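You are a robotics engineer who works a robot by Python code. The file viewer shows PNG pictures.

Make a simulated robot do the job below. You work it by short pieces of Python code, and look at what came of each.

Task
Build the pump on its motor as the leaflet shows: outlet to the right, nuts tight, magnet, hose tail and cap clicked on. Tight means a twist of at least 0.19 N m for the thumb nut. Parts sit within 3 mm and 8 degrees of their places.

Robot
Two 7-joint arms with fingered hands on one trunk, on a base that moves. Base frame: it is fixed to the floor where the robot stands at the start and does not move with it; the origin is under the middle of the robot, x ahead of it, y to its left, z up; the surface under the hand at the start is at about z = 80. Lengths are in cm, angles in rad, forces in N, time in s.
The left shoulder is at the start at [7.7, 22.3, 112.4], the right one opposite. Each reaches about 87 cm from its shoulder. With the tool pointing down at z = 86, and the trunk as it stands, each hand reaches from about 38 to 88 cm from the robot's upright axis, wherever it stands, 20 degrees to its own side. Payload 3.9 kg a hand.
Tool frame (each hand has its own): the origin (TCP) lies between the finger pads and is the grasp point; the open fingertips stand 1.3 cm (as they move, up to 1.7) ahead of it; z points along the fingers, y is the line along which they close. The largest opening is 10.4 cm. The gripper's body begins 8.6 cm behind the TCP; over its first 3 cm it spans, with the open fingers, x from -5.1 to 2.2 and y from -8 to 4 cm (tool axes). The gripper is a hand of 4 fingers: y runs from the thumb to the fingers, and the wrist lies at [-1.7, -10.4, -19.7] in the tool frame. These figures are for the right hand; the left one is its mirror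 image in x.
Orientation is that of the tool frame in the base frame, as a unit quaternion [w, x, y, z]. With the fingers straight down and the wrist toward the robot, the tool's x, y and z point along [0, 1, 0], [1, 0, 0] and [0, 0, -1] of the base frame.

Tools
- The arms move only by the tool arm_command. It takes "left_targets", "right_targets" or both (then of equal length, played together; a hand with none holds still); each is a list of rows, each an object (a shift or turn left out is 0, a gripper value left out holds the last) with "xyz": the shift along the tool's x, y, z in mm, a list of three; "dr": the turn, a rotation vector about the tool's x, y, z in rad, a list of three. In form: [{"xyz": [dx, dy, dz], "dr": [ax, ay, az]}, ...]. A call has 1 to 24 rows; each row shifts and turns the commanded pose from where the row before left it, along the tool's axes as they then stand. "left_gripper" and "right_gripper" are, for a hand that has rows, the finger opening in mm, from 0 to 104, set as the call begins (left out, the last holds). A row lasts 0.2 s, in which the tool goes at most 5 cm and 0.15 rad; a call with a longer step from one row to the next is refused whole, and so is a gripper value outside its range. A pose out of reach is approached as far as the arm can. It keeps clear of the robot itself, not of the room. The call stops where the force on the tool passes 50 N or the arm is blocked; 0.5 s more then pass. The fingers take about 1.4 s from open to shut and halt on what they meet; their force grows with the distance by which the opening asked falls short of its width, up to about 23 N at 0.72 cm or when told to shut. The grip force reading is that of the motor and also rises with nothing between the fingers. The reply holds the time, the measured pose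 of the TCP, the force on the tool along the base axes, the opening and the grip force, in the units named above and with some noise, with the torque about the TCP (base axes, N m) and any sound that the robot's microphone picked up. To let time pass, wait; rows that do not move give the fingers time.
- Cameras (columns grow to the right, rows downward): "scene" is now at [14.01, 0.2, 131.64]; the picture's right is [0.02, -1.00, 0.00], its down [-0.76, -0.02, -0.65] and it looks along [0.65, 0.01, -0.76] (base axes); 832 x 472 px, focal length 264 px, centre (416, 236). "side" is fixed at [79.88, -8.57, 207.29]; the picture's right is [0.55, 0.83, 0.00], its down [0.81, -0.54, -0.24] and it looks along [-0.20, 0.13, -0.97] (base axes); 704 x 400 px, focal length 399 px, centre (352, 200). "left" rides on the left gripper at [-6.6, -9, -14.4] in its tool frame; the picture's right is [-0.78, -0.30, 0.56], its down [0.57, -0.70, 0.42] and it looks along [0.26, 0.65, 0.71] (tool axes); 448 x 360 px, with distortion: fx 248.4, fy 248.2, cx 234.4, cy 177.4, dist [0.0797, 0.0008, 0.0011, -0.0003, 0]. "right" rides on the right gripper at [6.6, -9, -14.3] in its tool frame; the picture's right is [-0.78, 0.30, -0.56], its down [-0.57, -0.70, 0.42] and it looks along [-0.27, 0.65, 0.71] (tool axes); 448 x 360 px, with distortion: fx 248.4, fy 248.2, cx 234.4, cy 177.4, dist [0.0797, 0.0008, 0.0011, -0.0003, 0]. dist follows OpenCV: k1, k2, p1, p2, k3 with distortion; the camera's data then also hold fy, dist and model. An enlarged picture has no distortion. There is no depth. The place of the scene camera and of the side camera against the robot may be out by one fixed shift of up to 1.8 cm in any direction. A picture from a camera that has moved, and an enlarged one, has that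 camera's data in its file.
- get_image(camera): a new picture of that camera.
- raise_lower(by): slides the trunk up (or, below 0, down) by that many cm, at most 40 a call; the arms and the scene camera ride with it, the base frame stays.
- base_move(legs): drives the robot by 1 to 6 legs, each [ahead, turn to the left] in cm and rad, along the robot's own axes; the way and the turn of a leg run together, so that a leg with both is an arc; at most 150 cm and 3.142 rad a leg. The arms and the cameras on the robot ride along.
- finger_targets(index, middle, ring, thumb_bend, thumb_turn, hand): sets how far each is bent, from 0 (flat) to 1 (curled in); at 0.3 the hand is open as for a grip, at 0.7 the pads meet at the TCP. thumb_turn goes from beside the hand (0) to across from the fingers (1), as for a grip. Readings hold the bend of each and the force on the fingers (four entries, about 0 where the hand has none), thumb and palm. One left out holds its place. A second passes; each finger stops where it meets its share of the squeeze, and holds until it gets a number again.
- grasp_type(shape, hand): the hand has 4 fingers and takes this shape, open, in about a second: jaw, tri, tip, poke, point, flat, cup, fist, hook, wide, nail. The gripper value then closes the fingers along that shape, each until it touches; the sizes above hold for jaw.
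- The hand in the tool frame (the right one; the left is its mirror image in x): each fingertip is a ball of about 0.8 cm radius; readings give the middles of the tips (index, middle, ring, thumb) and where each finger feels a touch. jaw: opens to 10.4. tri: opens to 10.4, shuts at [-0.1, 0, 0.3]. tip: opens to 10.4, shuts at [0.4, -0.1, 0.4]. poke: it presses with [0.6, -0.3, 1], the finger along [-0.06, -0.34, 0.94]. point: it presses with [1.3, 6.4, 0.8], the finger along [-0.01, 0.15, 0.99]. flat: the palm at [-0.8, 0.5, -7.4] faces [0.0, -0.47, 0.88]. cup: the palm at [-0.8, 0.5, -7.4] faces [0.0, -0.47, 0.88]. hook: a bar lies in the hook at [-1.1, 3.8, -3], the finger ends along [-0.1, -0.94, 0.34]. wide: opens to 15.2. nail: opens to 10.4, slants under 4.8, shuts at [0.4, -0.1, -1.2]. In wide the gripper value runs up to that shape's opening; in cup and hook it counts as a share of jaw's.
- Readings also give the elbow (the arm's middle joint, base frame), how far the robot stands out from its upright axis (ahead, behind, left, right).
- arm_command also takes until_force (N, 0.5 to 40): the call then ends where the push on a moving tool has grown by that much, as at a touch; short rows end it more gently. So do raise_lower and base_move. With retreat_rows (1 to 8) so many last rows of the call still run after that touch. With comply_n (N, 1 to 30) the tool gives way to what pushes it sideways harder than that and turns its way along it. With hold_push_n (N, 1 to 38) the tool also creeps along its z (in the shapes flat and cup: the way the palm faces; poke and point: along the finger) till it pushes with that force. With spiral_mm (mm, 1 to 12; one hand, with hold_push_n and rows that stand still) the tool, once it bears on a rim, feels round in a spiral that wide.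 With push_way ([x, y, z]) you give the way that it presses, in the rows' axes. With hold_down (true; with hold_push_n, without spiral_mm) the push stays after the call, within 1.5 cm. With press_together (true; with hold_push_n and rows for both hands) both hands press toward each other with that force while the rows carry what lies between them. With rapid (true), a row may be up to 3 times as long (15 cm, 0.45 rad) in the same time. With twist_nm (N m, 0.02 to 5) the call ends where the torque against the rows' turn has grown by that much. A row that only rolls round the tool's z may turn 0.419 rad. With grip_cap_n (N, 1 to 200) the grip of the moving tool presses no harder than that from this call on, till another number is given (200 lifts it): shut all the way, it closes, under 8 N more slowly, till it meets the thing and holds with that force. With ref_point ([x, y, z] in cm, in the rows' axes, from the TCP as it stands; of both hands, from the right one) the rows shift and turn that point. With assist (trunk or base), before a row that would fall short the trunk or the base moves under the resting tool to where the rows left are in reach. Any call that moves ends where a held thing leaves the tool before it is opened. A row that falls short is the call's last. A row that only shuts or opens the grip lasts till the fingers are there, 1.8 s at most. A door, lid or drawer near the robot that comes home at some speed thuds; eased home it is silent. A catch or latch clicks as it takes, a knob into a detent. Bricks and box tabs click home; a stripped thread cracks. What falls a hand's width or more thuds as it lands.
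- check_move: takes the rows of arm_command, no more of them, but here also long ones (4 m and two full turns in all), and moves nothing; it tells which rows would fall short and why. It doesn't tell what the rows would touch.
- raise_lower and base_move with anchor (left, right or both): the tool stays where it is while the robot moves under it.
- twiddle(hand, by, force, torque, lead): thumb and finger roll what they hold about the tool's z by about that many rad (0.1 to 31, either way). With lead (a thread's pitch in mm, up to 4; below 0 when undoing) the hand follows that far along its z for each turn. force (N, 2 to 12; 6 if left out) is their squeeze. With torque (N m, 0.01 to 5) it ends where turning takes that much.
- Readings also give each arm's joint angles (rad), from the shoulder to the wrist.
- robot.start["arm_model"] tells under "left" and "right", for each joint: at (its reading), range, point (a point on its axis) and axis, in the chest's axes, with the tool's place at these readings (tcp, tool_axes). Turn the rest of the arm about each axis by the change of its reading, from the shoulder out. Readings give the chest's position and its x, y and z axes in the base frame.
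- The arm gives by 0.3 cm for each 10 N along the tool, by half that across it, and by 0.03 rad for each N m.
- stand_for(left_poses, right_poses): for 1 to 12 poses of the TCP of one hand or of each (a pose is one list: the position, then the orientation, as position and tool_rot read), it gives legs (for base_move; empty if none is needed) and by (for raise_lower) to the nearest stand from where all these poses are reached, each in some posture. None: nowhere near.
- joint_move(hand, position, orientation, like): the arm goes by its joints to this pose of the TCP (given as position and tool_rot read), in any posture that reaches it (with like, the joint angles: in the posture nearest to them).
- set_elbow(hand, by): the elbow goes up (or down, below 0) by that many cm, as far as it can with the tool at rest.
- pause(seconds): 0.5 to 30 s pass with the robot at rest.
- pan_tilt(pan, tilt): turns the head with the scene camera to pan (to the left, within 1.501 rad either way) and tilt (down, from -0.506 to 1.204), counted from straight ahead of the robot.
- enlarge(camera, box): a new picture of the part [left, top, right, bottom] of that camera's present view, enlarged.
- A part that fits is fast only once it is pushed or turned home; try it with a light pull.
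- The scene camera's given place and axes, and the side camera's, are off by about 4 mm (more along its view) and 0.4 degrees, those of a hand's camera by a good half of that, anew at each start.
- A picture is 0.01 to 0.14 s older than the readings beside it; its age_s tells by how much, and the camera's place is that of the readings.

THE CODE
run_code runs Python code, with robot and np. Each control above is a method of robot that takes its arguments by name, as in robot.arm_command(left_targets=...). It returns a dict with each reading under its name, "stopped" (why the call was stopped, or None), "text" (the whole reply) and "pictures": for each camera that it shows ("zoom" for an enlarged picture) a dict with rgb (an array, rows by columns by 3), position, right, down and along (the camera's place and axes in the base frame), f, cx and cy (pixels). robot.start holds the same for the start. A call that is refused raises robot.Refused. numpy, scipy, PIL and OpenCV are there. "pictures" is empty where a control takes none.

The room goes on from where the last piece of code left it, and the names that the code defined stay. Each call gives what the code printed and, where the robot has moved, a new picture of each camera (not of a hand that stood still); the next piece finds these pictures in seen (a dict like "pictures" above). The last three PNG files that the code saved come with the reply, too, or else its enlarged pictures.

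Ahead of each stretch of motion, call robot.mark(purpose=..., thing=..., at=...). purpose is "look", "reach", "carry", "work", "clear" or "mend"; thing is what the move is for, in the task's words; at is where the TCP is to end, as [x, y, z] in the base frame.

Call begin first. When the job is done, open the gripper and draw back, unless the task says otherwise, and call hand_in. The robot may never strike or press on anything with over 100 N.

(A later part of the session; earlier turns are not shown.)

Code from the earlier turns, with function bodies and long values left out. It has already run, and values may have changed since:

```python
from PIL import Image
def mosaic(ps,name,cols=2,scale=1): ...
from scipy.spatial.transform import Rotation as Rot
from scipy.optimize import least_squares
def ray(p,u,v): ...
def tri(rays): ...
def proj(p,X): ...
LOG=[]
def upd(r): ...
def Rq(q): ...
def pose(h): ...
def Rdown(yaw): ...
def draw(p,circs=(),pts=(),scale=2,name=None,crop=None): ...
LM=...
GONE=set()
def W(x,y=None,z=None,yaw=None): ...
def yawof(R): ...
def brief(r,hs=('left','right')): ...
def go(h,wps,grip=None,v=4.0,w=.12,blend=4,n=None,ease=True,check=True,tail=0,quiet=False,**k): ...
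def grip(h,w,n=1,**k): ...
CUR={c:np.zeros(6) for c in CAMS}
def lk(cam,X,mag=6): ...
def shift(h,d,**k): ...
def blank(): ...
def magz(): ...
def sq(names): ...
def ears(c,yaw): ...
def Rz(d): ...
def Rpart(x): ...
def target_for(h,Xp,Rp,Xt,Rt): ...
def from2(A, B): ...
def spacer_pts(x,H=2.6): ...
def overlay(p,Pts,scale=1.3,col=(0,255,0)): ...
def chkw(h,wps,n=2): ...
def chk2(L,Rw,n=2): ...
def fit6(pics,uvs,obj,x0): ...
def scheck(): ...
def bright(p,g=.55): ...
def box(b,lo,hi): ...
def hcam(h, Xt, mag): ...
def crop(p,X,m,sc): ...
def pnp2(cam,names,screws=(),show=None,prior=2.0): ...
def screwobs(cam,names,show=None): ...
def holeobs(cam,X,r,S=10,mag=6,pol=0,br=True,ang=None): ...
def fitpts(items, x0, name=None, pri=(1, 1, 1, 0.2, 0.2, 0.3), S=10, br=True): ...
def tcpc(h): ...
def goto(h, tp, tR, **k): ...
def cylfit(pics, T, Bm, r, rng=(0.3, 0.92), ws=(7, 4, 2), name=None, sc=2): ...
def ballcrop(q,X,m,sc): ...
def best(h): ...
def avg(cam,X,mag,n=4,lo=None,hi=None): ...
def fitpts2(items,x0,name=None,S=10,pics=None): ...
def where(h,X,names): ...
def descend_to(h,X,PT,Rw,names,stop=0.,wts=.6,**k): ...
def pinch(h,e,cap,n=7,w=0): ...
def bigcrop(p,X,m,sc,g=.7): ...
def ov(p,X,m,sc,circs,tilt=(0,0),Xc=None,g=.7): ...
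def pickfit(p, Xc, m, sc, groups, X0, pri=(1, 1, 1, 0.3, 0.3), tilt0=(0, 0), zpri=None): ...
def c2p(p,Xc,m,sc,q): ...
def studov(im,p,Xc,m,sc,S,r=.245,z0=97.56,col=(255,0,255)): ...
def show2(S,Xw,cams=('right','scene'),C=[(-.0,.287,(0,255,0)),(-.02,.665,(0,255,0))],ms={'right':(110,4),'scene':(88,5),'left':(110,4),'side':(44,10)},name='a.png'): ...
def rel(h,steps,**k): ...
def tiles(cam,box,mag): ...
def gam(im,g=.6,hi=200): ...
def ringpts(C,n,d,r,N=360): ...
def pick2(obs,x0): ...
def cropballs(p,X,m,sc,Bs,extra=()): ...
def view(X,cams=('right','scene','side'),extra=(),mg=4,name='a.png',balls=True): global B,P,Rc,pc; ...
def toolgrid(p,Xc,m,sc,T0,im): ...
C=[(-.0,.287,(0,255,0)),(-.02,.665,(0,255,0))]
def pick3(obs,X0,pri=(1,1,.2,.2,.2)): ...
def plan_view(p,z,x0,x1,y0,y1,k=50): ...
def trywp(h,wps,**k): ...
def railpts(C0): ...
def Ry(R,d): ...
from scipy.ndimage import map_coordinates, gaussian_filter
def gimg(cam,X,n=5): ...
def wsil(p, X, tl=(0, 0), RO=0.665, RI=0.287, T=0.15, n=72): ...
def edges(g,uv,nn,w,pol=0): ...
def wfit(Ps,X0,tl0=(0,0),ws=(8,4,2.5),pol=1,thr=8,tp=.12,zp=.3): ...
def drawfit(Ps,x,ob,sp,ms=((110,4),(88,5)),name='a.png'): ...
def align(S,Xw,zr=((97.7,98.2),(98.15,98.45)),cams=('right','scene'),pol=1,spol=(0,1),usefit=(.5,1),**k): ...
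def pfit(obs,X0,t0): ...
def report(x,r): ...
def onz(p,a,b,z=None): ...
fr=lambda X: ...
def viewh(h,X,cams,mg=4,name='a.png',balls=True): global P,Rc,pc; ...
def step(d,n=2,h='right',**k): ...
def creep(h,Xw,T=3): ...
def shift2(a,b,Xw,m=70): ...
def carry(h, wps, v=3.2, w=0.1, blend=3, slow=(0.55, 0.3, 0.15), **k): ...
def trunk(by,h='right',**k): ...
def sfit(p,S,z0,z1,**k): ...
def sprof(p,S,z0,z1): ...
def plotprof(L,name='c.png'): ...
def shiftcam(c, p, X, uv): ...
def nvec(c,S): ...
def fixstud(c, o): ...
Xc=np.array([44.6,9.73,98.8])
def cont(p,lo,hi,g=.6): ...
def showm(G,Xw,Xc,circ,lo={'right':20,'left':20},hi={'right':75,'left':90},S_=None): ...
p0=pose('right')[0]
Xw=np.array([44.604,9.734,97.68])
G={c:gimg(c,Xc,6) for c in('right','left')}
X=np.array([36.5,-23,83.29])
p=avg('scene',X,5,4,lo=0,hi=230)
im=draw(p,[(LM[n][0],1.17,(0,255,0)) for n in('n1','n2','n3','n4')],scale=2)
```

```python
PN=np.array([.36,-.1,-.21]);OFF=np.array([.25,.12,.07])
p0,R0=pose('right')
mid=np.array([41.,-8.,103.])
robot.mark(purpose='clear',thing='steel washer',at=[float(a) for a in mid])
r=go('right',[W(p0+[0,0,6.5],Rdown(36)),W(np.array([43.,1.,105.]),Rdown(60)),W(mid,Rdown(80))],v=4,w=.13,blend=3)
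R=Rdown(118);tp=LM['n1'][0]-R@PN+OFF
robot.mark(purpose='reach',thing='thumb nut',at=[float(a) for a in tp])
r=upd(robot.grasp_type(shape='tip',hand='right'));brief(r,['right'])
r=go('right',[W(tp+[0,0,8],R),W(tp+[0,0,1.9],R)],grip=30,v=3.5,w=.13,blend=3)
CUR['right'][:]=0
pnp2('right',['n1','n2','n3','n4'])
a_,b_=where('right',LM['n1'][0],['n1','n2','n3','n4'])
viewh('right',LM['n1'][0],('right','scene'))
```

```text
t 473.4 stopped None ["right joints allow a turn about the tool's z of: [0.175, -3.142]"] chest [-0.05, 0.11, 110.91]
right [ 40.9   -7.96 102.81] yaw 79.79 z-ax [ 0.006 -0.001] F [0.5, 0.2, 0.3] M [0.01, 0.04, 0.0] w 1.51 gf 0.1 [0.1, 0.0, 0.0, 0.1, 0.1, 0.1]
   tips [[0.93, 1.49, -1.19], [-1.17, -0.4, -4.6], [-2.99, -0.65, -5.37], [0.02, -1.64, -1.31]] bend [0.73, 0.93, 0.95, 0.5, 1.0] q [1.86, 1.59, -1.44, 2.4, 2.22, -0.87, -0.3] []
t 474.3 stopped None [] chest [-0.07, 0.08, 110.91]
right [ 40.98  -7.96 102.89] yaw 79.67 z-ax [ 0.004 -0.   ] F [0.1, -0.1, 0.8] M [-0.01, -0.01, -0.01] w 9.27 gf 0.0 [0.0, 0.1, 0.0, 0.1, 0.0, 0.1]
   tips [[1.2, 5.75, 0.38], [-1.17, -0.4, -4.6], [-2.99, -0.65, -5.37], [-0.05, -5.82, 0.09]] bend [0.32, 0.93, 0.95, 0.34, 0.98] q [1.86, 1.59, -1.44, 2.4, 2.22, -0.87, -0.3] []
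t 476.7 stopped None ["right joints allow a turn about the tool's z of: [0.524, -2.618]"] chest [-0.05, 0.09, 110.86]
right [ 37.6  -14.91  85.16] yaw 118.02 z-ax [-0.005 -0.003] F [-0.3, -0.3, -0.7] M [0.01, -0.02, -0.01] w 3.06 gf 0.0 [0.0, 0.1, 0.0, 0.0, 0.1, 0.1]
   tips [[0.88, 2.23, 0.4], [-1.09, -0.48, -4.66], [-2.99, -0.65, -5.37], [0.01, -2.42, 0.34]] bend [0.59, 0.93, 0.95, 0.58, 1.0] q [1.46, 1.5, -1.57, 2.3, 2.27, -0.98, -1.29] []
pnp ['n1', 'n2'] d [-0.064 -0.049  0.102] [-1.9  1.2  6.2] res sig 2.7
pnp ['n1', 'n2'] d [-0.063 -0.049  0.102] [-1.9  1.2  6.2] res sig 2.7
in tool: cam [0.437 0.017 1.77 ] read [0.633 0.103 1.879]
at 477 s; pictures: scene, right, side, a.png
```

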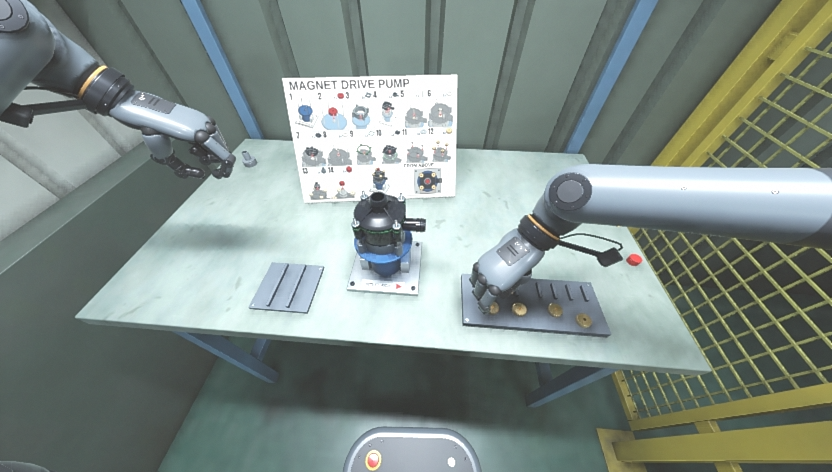

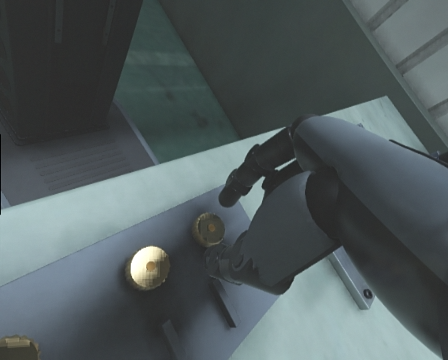

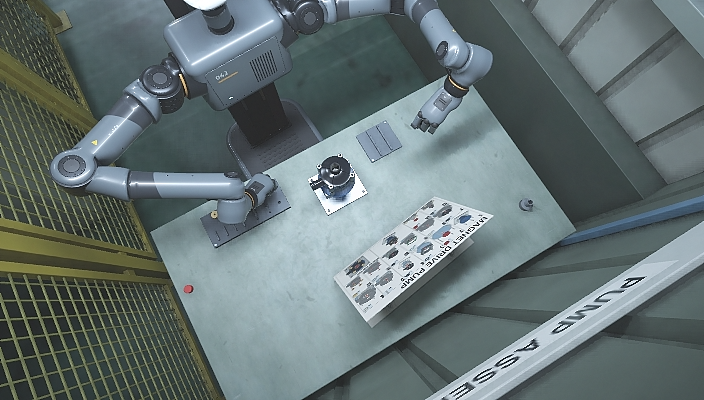

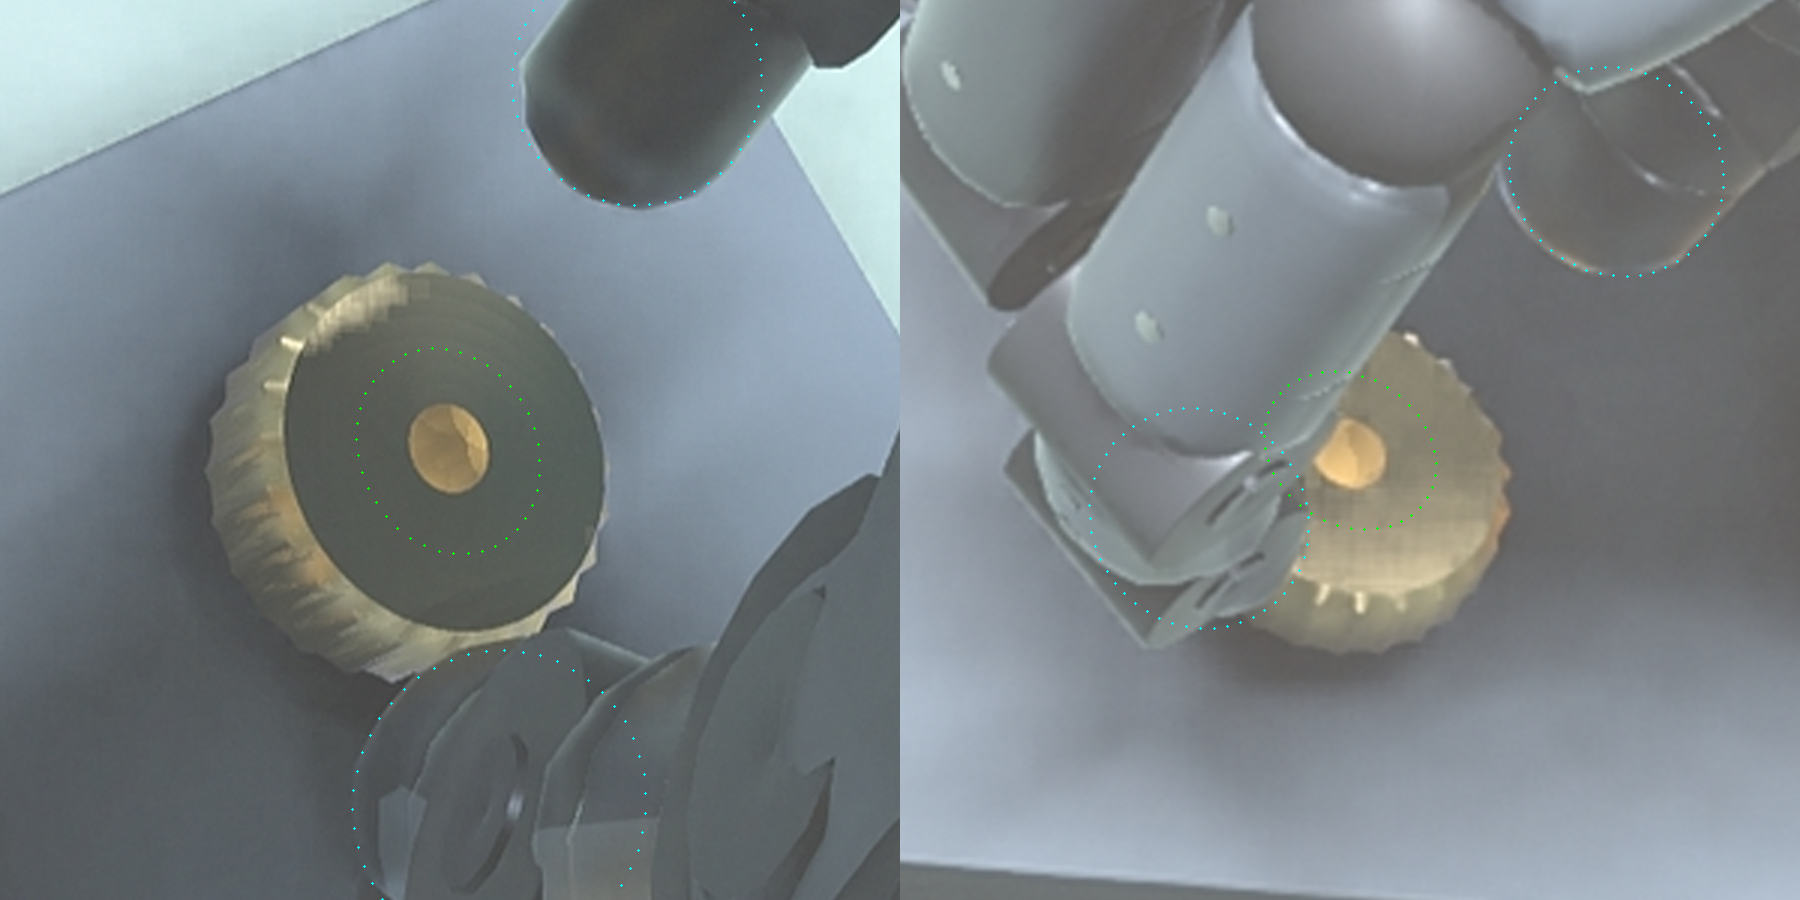

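```python
PN=np.array([.35,-.13,-.21])
def getnut(a_,cap=8):
    p0,R0=pose('right');d=R0@(a_-PN)
    robot.mark(purpose='reach',thing='thumb nut',at=[float(a) for a in p0+d])
    r=rel('right',[np.r_[d[:2]*.8,d[2]*.35],np.r_[d[:2]*.2,d[2]*.4],[0,0,d[2]*.25]],until_force=4)
    r=grip('right',13,2,grip_cap_n=cap)
getnut(a_)
pc,Rc=tcpc('right');print(Rc.T@(LM['n1'][0]-pc))
viewh('right',LM['n1'][0],('right','scene'))
z=robot.enlarge(camera='scene',box=[370,130,470,205])['pictures']['zoom'];Image.fromarray(z['rgb']).resize((z['rgb'].shape[1]*2,z['rgb'].shape[0]*2),Image.LANCZOS).save('b.png')
```

```text
t 477.9 stopped None ["right joints allow a turn about the tool's z of: [0.524, -2.618]"] chest [-0.12, -0.04, 111.02]
right [ 37.45 -14.76  83.19] yaw 118.02 z-ax [-0.003 -0.003] F [-0.3, 0.7, 0.1] M [0.01, 0.01, -0.03] w 3.06 gf 0.0 [0.0, 0.0, 0.0, 0.0, 0.1, 0.0]
   tips [[0.88, 2.23, 0.4], [-1.09, -0.48, -4.66], [-2.99, -0.65, -5.37], [0.01, -2.42, 0.34]] bend [0.59, 0.93, 0.95, 0.58, 1.0] q [1.46, 1.47, -1.63, 2.29, 2.23, -0.93, -1.3] []
t 479.4 stopped None ["right joints allow a turn about the tool's z of: [0.524, -2.618]"] chest [-0.13, -0.04, 111.02]
right [ 37.45 -14.75  83.18] yaw 118.02 z-ax [-0.003 -0.003] F [-0.1, 0.0, -0.4] M [0.01, 0.0, 0.01] w 2.03 gf 8.1 [6.9, 0.0, 0.0, 0.0, 6.8, 0.0]
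   tips [[0.74, 1.52, 0.35], [-1.11, -0.26, -5.25], [-2.96, -0.71, -6.02], [-0.09, -1.93, 0.35]] bend [0.64, 0.98, 0.99, 0.62, 1.0] q [1.45, 1.47, -1.63, 2.29, 2.23, -0.93, -1.3] [('right_mean force', [-0.19, -0.15, 0.05]), ('right_touch', [[0.58, 1.17, 0.42], None, None, [0.1, -1.27, 0.29]])]
[ 0.332 -0.11  -0.252]
at 479 s; pictures: scene, right, side, a.png, b.png
```

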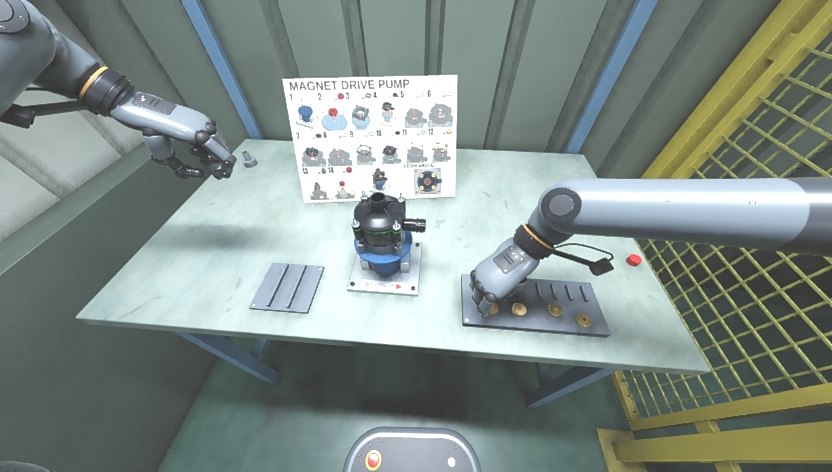

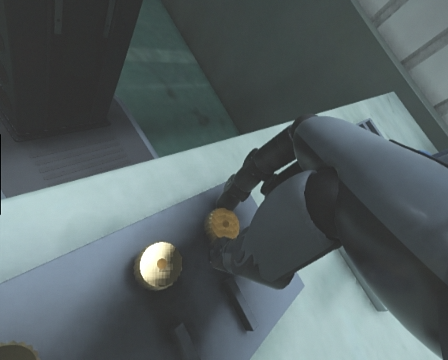

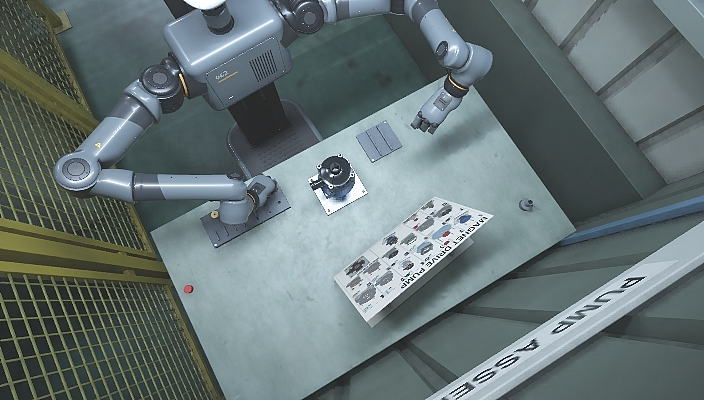

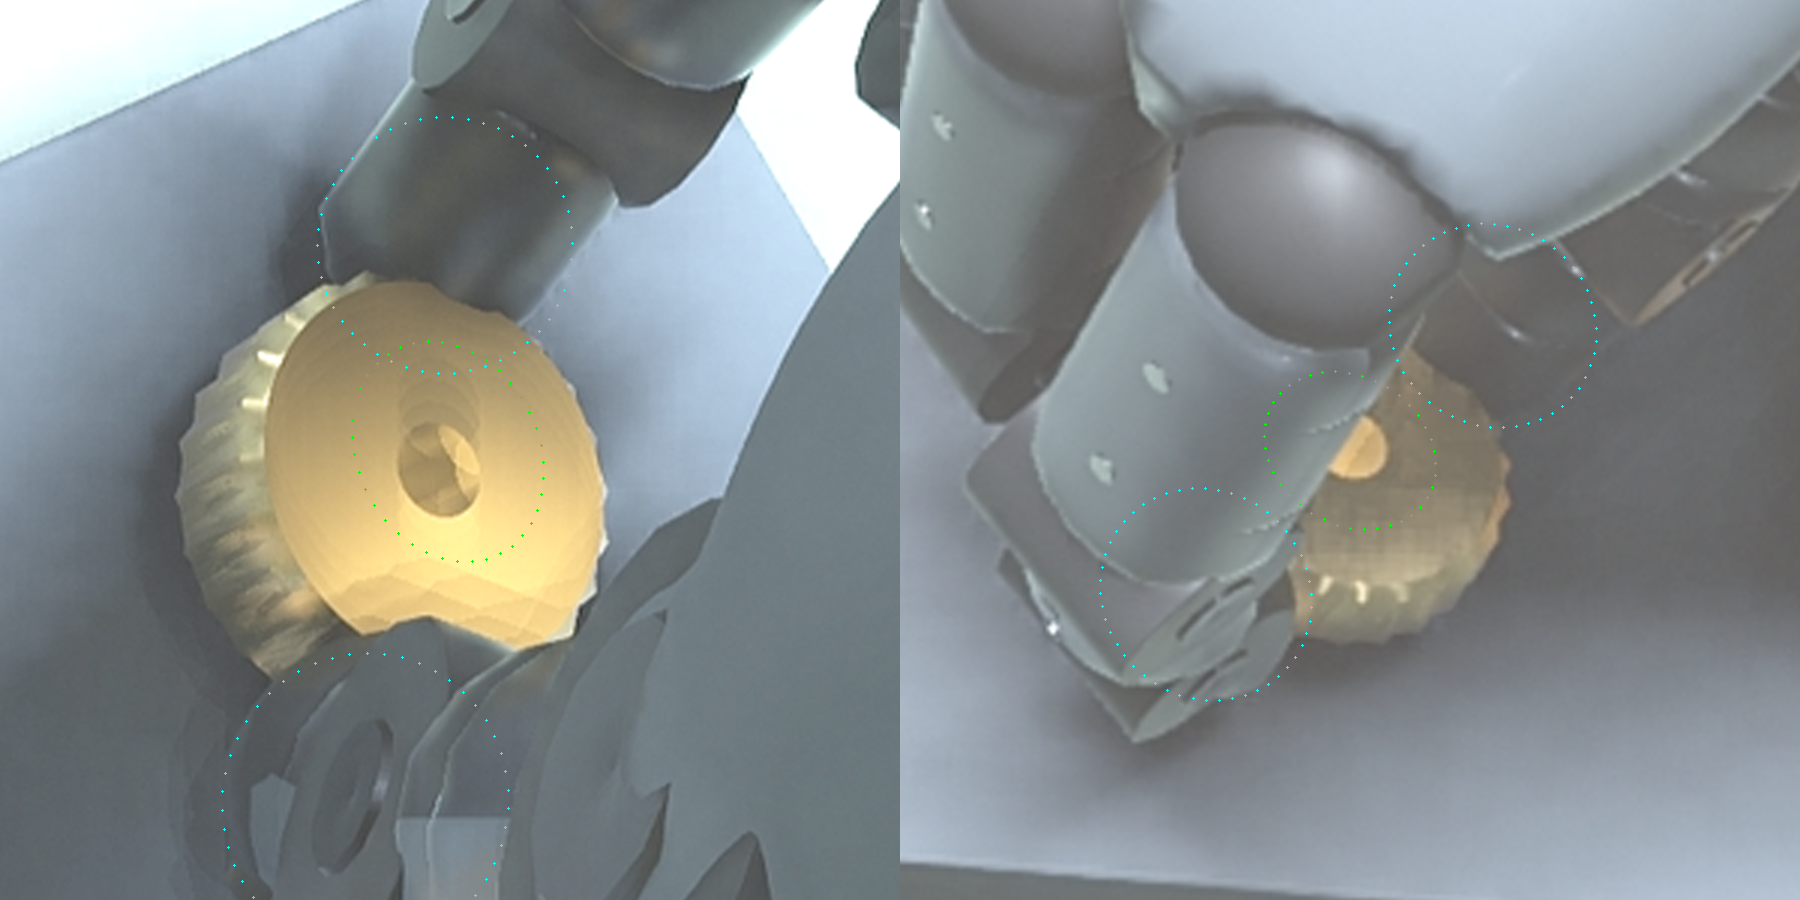

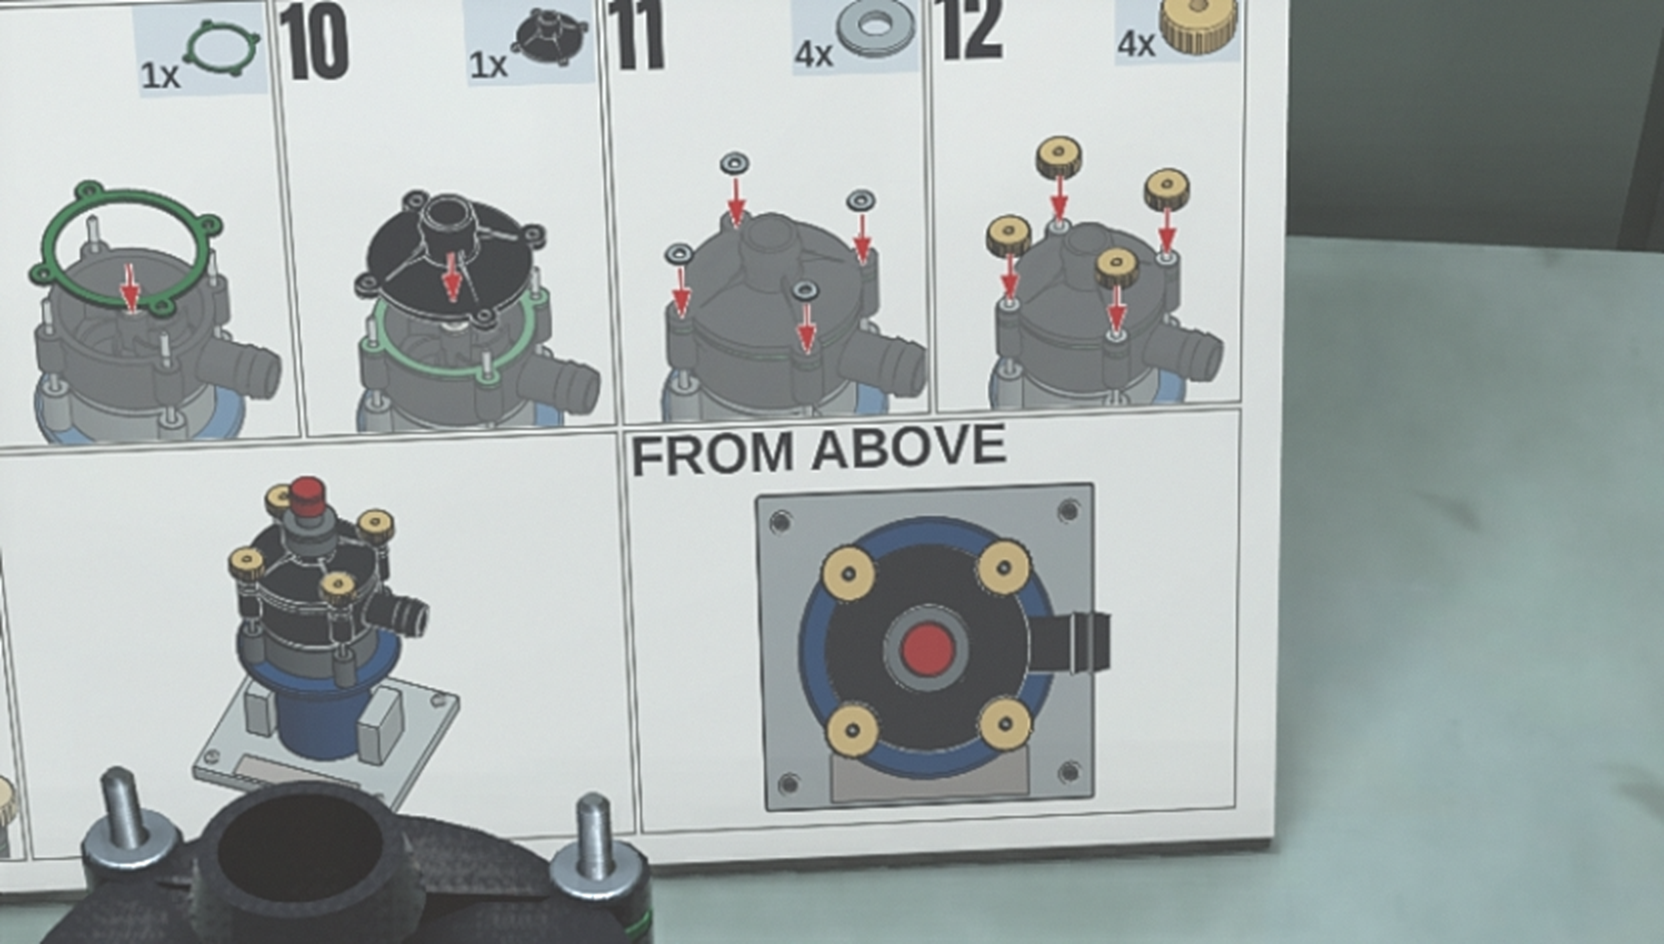

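```python
GONE.add('n1');HN=1.58
S=LM['NR'][0];NT=np.array([.32,-.2,-.25])
R=Rdown(122);tp=S+[0,0,1.0+HN]-R@NT+OFF
p0,R0=pose('right')
wps=[W(p0+[0,0,10],R0),W(np.array([40.,-8,105.]),R),W(tp,R)]
robot.mark(purpose='carry',thing='thumb nut',at=[float(a) for a in tp])
r=carry('right',wps,v=3.8,w=.12,slow=(.4,))
pc,Rc=tcpc('right');Xn=pc+Rc@NT;print(Xn,Xn-S)
CN=[(0,.28,(0,255,0)),(0,1.13,(0,255,0)),(-1.0,1.2,(255,128,0)),(-HN,.6,(0,255,255))]
MS={'right':(200,2.2),'left':(110,4),'scene':(110,4)}
def shown(Xn,Xc,cams=('right','scene','left'),lo=15,hi=150,n=4,mg={'right':5}):
    G={}
    for c in cams:
        ps=[lk(c,Xc,mg.get(c,6)) for i in range(n)];q=dict(ps[0]);a=np.mean([p['rgb'].astype(float) for p in ps],0);q['raw']=a;q['g']=gaussian_filter(a.mean(2),.7);G[c]=q
    redraw(G,Xn,Xc,lo,hi);return G
def redraw(G,Xn,Xc,lo=15,hi=150,tilt=(0,0)):
    ims=[studov(ov(cont(G[c],lo,hi),Xn,*MS[c],CN,tilt=tilt,Xc=Xc,g=1),G[c],Xc,*MS[c],S) for c in G]
    mosaic(ims[:2],'a.png',2)
    if len(ims)>2: mosaic(ims[2:],'b.png',len(ims)-2)
Xc=S+[0,0,1.0];G=shown(Xn,Xc)
```

```text
t 482.5 stopped None ["right joints allow a turn about the tool's z of: [4.014, -2.443]"] chest [0.01, -0.08, 110.73]
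right [ 44.37   3.33 101.36] yaw 122.16 z-ax [0.001 0.003] F [-0.3, -0.2, -0.2] M [-0.01, 0.0, -0.01] w 2.08 gf 7.5 [7.3, 0.0, 0.0, 0.1, 7.3, 0.1]
   tips [[0.74, 1.52, 0.35], [-1.08, -0.13, -5.8], [-3.03, -0.49, -6.43], [0.0, -1.84, 0.16]] bend [0.64, 1.0, 1.0, 0.62, 1.0] q [1.8, 0.96, -1.38, 1.84, 2.47, -1.16, -1.0] [('right_touch', [[0.59, 1.05, 0.45], None, None, [0.14, -1.22, 0.18]])]
[ 44.13    2.929 101.441] [-0.036  0.102  2.506]
at 483 s; pictures: scene, right, side, a.png, b.png
```

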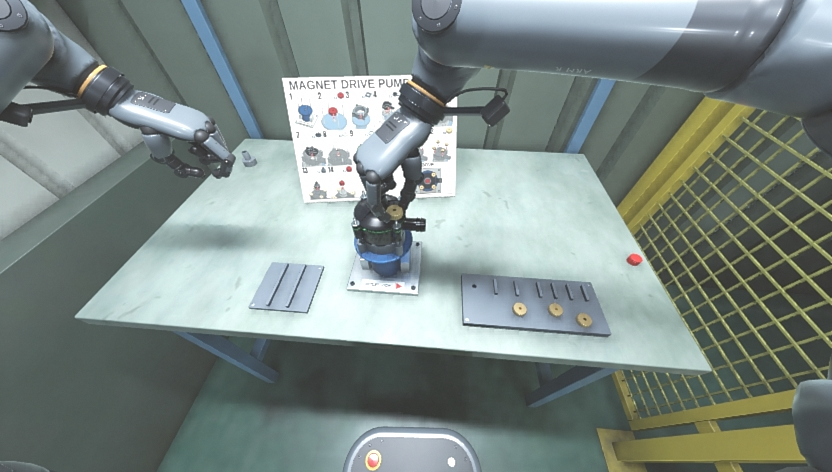

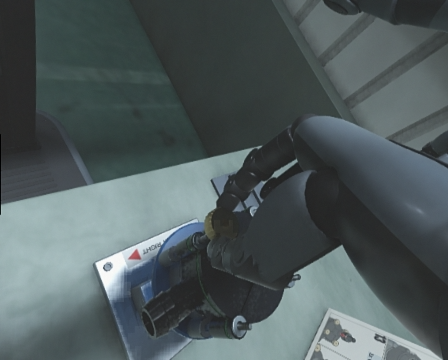

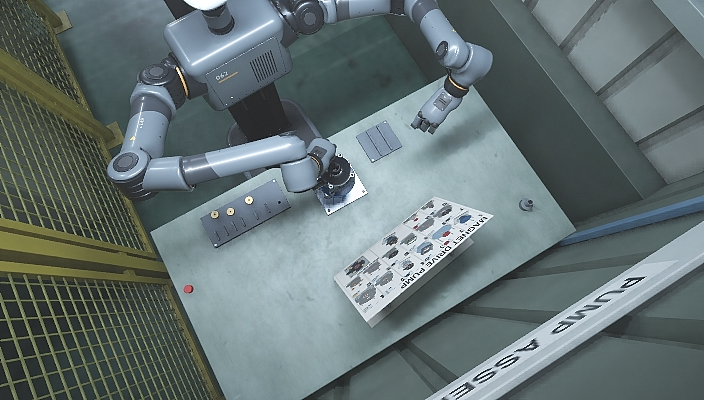

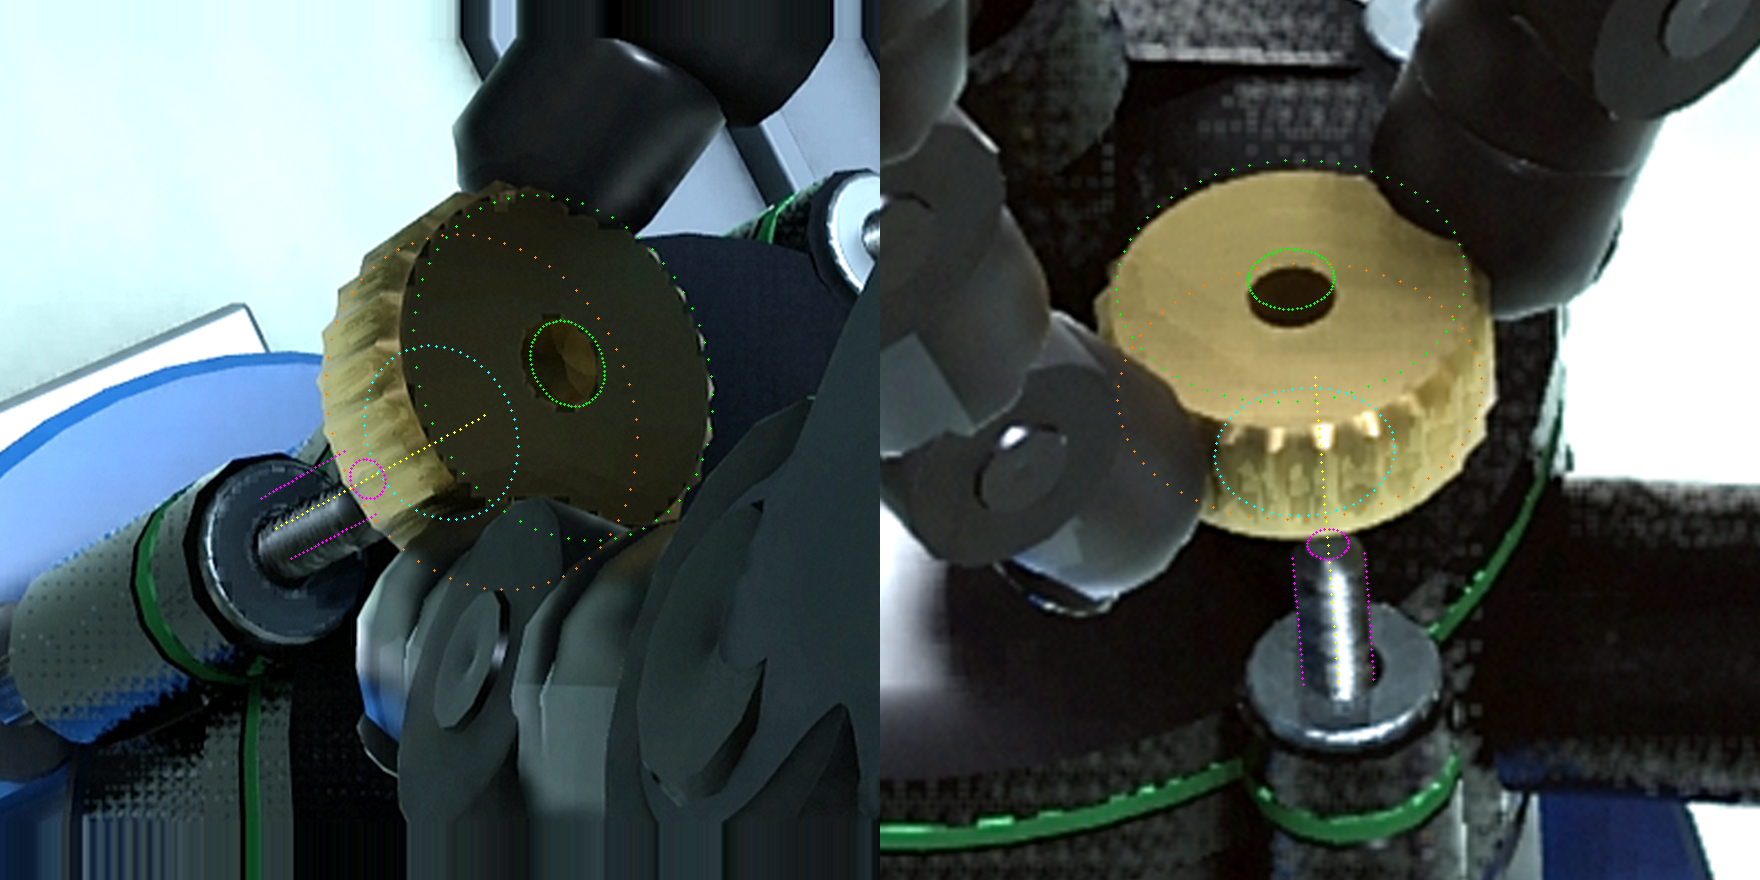

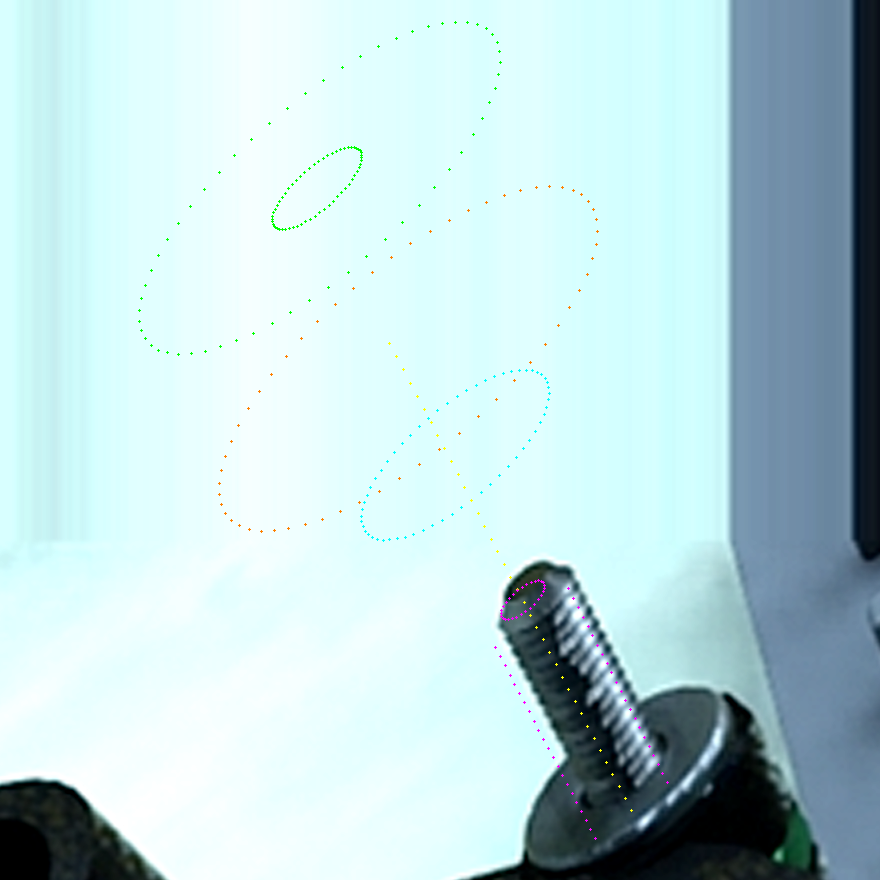

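```python
def cpts(X,tl,r,dz=0,N=72):
    th=np.linspace(0,2*np.pi,N,endpoint=False);Rt=Rot.from_rotvec([tl[0],tl[1],0]).as_matrix()
    return X+np.c_[r*np.cos(th),r*np.sin(th),dz+0*th]@Rt.T
def cuv(p,X,tl,r,dz=0,N=72):
    U=proj(p,cpts(X,tl,r,dz,N));T=np.roll(U,-1,0)-np.roll(U,1,0);n=np.c_[T[:,1],-T[:,0]];n/=np.linalg.norm(n,axis=1)[:,None]
    n*=np.sign(np.sum(n*(U-U.mean(0)),1))[:,None];return U,n
def gold(p):
    a=p['raw'];return gaussian_filter(np.log(a[...,0]*.5+a[...,1]*.5+8),.7)*60
def nfit(Ps,X0,tl0=(0,0),ws=(7,4,2.5,2),RO=1.17,thr=2.,free=True):
    x=np.r_[X0,tl0,RO]
    for w in ws:
        ob=[]
        for p in Ps:
            g=gold(p);o=[]
            for r,N in((x[5],90),(.28,36)):
                U,n=cuv(p,x[:3],x[3:5],r,N=N);e,s,k=edges(g,U,n,w,0);o.append((e,k&(s>thr),N))
            ob.append(o)
        def f(y):
            e=[]
            for p,o in zip(Ps,ob):
                for r,(E,k,N) in zip((y[5],.28),o):
                    U,n=cuv(p,y[:3],y[3:5],r,N=N);e.append(np.sum((E-U)*n,1)[k]/.5)
            return np.r_[np.concatenate(e),(y[:3]-X0)/.3,(y[3:5]-tl0)/.15,(y[5]-RO)/(.03 if free else .002)]
        s=least_squares(f,x,loss='cauchy',f_scale=1.2);x=s.x
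    print('nut top',x[:3],'tilt',np.degrees(x[3:5]).round(1),'r %.3f'%x[5],'n',[[int(a[1].sum()) for a in o] for o in ob],'med',np.median(np.abs(s.fun)).round(2))
    return x,ob
fixstud('right',0)
L=[]
for c in('right','scene'):
    n,o,g=sprof(G[c],S,97.9,98.5);L.append((o,g,0));print(c,n)
plotprof(L,'b.png')
X0,e=tri([ray(G['right'],*c2p(G['right'],Xc,*MS['right'],(561,360))),ray(G['scene'],*c2p(G['scene'],Xc,*MS['scene'],(1292-880,297)))]);print(X0,e)
for c in('right','scene'):
    X1=onz(G[c],c2p(G[c],Xc,*MS[c],{'right':(561,360),'scene':(412,297)}[c]),X0[2]);x,ob=nfit([G[c]],X1,ws=(4,3,2))
x,ob=nfit([G['right'],G['scene']],X0)
CN=[(0,.28,(0,255,0)),(0,1.17,(0,255,0)),(-1.0,1.25,(255,128,0)),(-HN,.28,(0,255,255))]
G2={c:G[c] for c in('right','scene')};redraw(G2,x[:3],Xc,tilt=x[3:5])
```

```text
right [-0.999  0.044  0.   ]
scene [-0.122  0.993  0.   ]
[ 44.081   2.941 101.349] [np.float64(0.02085378545255008), np.float64(0.020853785452553543)]
nut top [ 44.088   2.842 101.485] tilt [ 0.2 -1.1] r 1.153 n [[60, 19]] med 0.42
nut top [ 44.044   2.933 101.376] tilt [ 0.3 -1. ] r 1.177 n [[62, 36]] med 0.12
nut top [ 44.091   2.951 101.338] tilt [ 0.  -1.2] r 1.166 n [[60, 19], [61, 36]] med 0.53
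at 483 s; pictures: b.png, a.png
```

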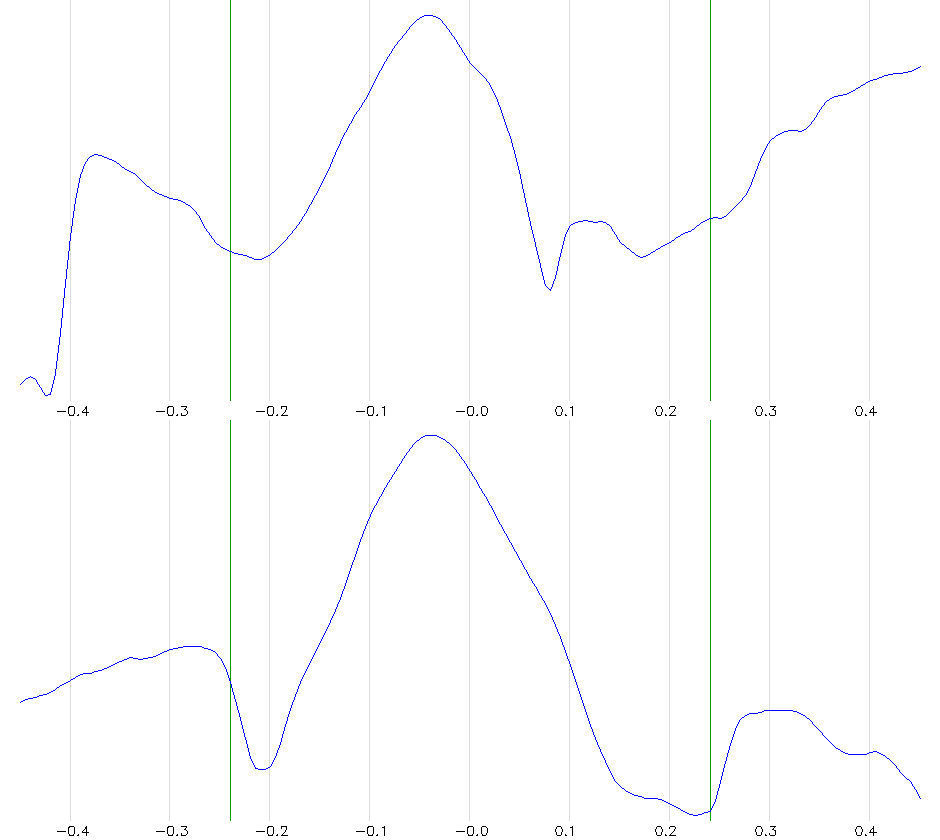

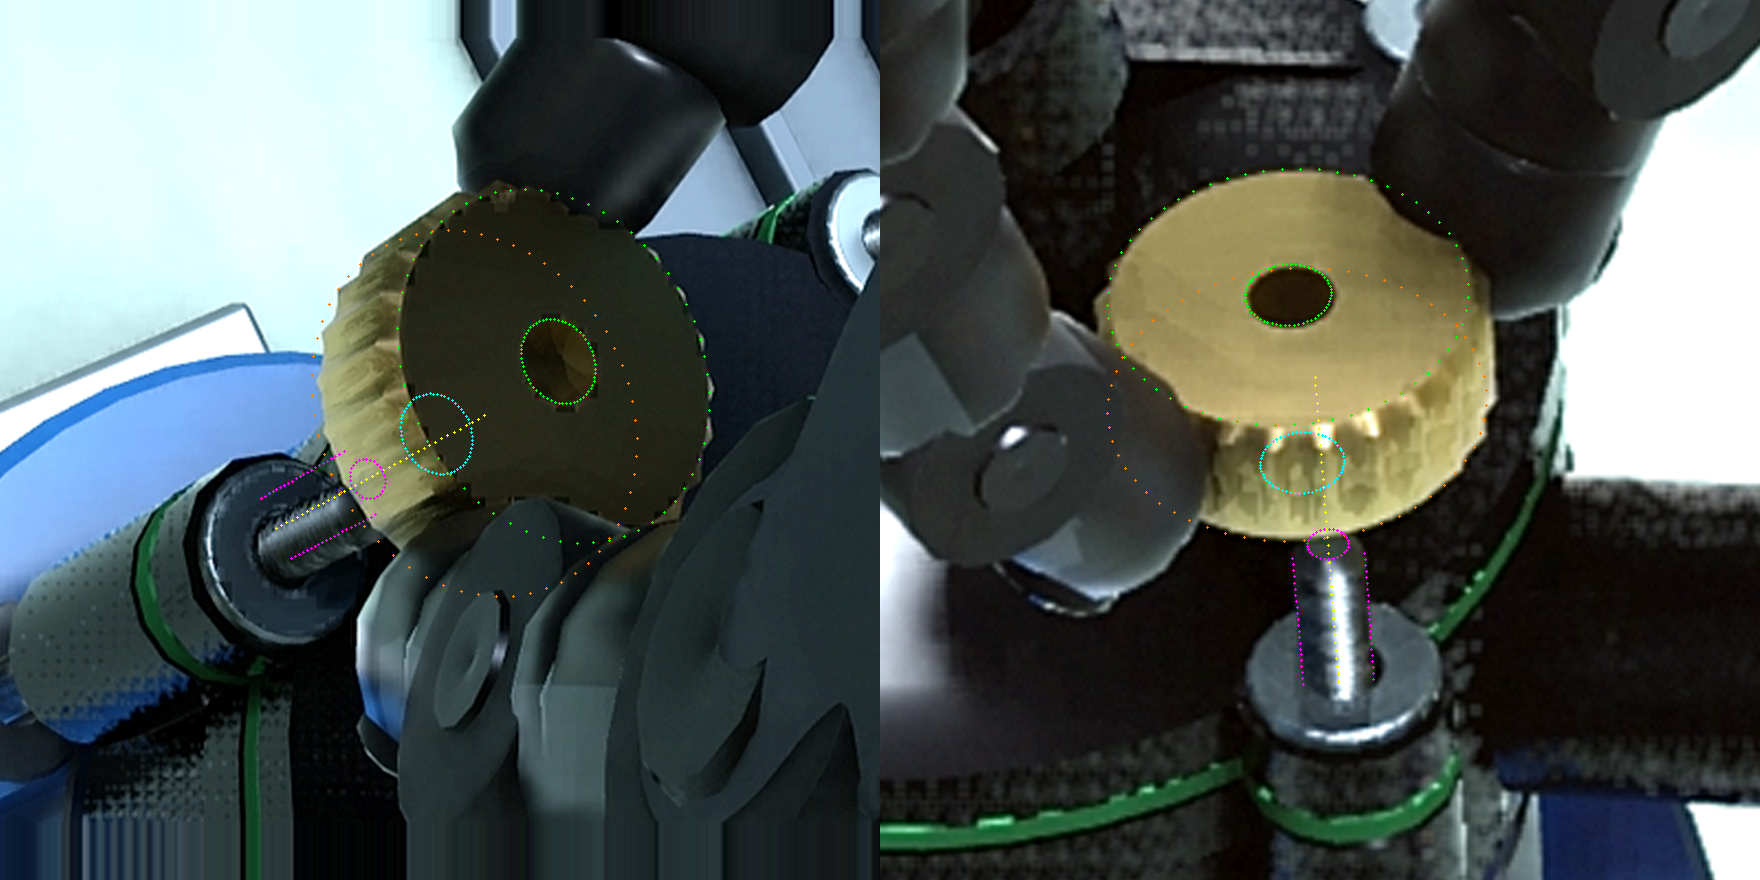

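```python
fixstud('right',-.157)
p0=pose('right')[0];d=np.array([.2,-.086,0])
robot.mark(purpose='carry',thing='thumb nut',at=[float(a) for a in p0+d+[0,0,-1.2]])
r=rel('right',[d+[0,0,-.3],[0,0,-.3],[0,0,-.2]]+[[0,0,-.1]]*9,until_force=3)
dz=pose('right')[0][2]-p0[2];print(pose('right')[0]-p0)
Xn=np.r_[S[:2],101.483+dz];Xc=S+[0,0,.4];G=shown(Xn,Xc,cams=('right','scene','left'))
for c in('right','scene'): x,ob=nfit([G[c]],Xn,ws=(8,5,3,2))
x,ob=nfit([G['right'],G['scene']],Xn,ws=(8,5,3,2))
```

```text
t 485.2 stopped None ["right joints allow a turn about the tool's z of: [1.047, -2.443]"] chest [-0.07, 0.07, 110.79]
right [44.58  3.14 99.56] yaw 122.16 z-ax [0.001 0.003] F [-0.4, -1.0, 1.0] M [-0.05, 0.0, 0.0] w 2.08 gf 8.2 [7.4, 0.0, 0.1, 0.1, 7.2, 0.1]
   tips [[0.74, 1.52, 0.35], [-1.08, -0.13, -5.8], [-3.03, -0.49, -6.43], [0.0, -1.84, 0.16]] bend [0.64, 1.0, 1.0, 0.62, 1.0] q [1.79, 0.95, -1.41, 1.84, 2.46, -1.13, -1.03] [('right_touch', [[0.6, 1.09, 0.38], None, None, [0.2, -1.19, 0.16]])]
[ 0.21 -0.19 -1.8 ]
nut top [ 44.159   2.615 100.081] tilt [ 0.2 -0.7] r 1.139 n [[62, 27]] med 0.28
nut top [44.212  2.839 99.702] tilt [-0.  -1.4] r 1.171 n [[65, 36]] med 0.07
nut top [44.162  2.848 99.771] tilt [ 0.3 -1.1] r 1.161 n [[59, 27], [63, 36]] med 0.95
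at 485 s; pictures: scene, right, side, a.png, b.png
```

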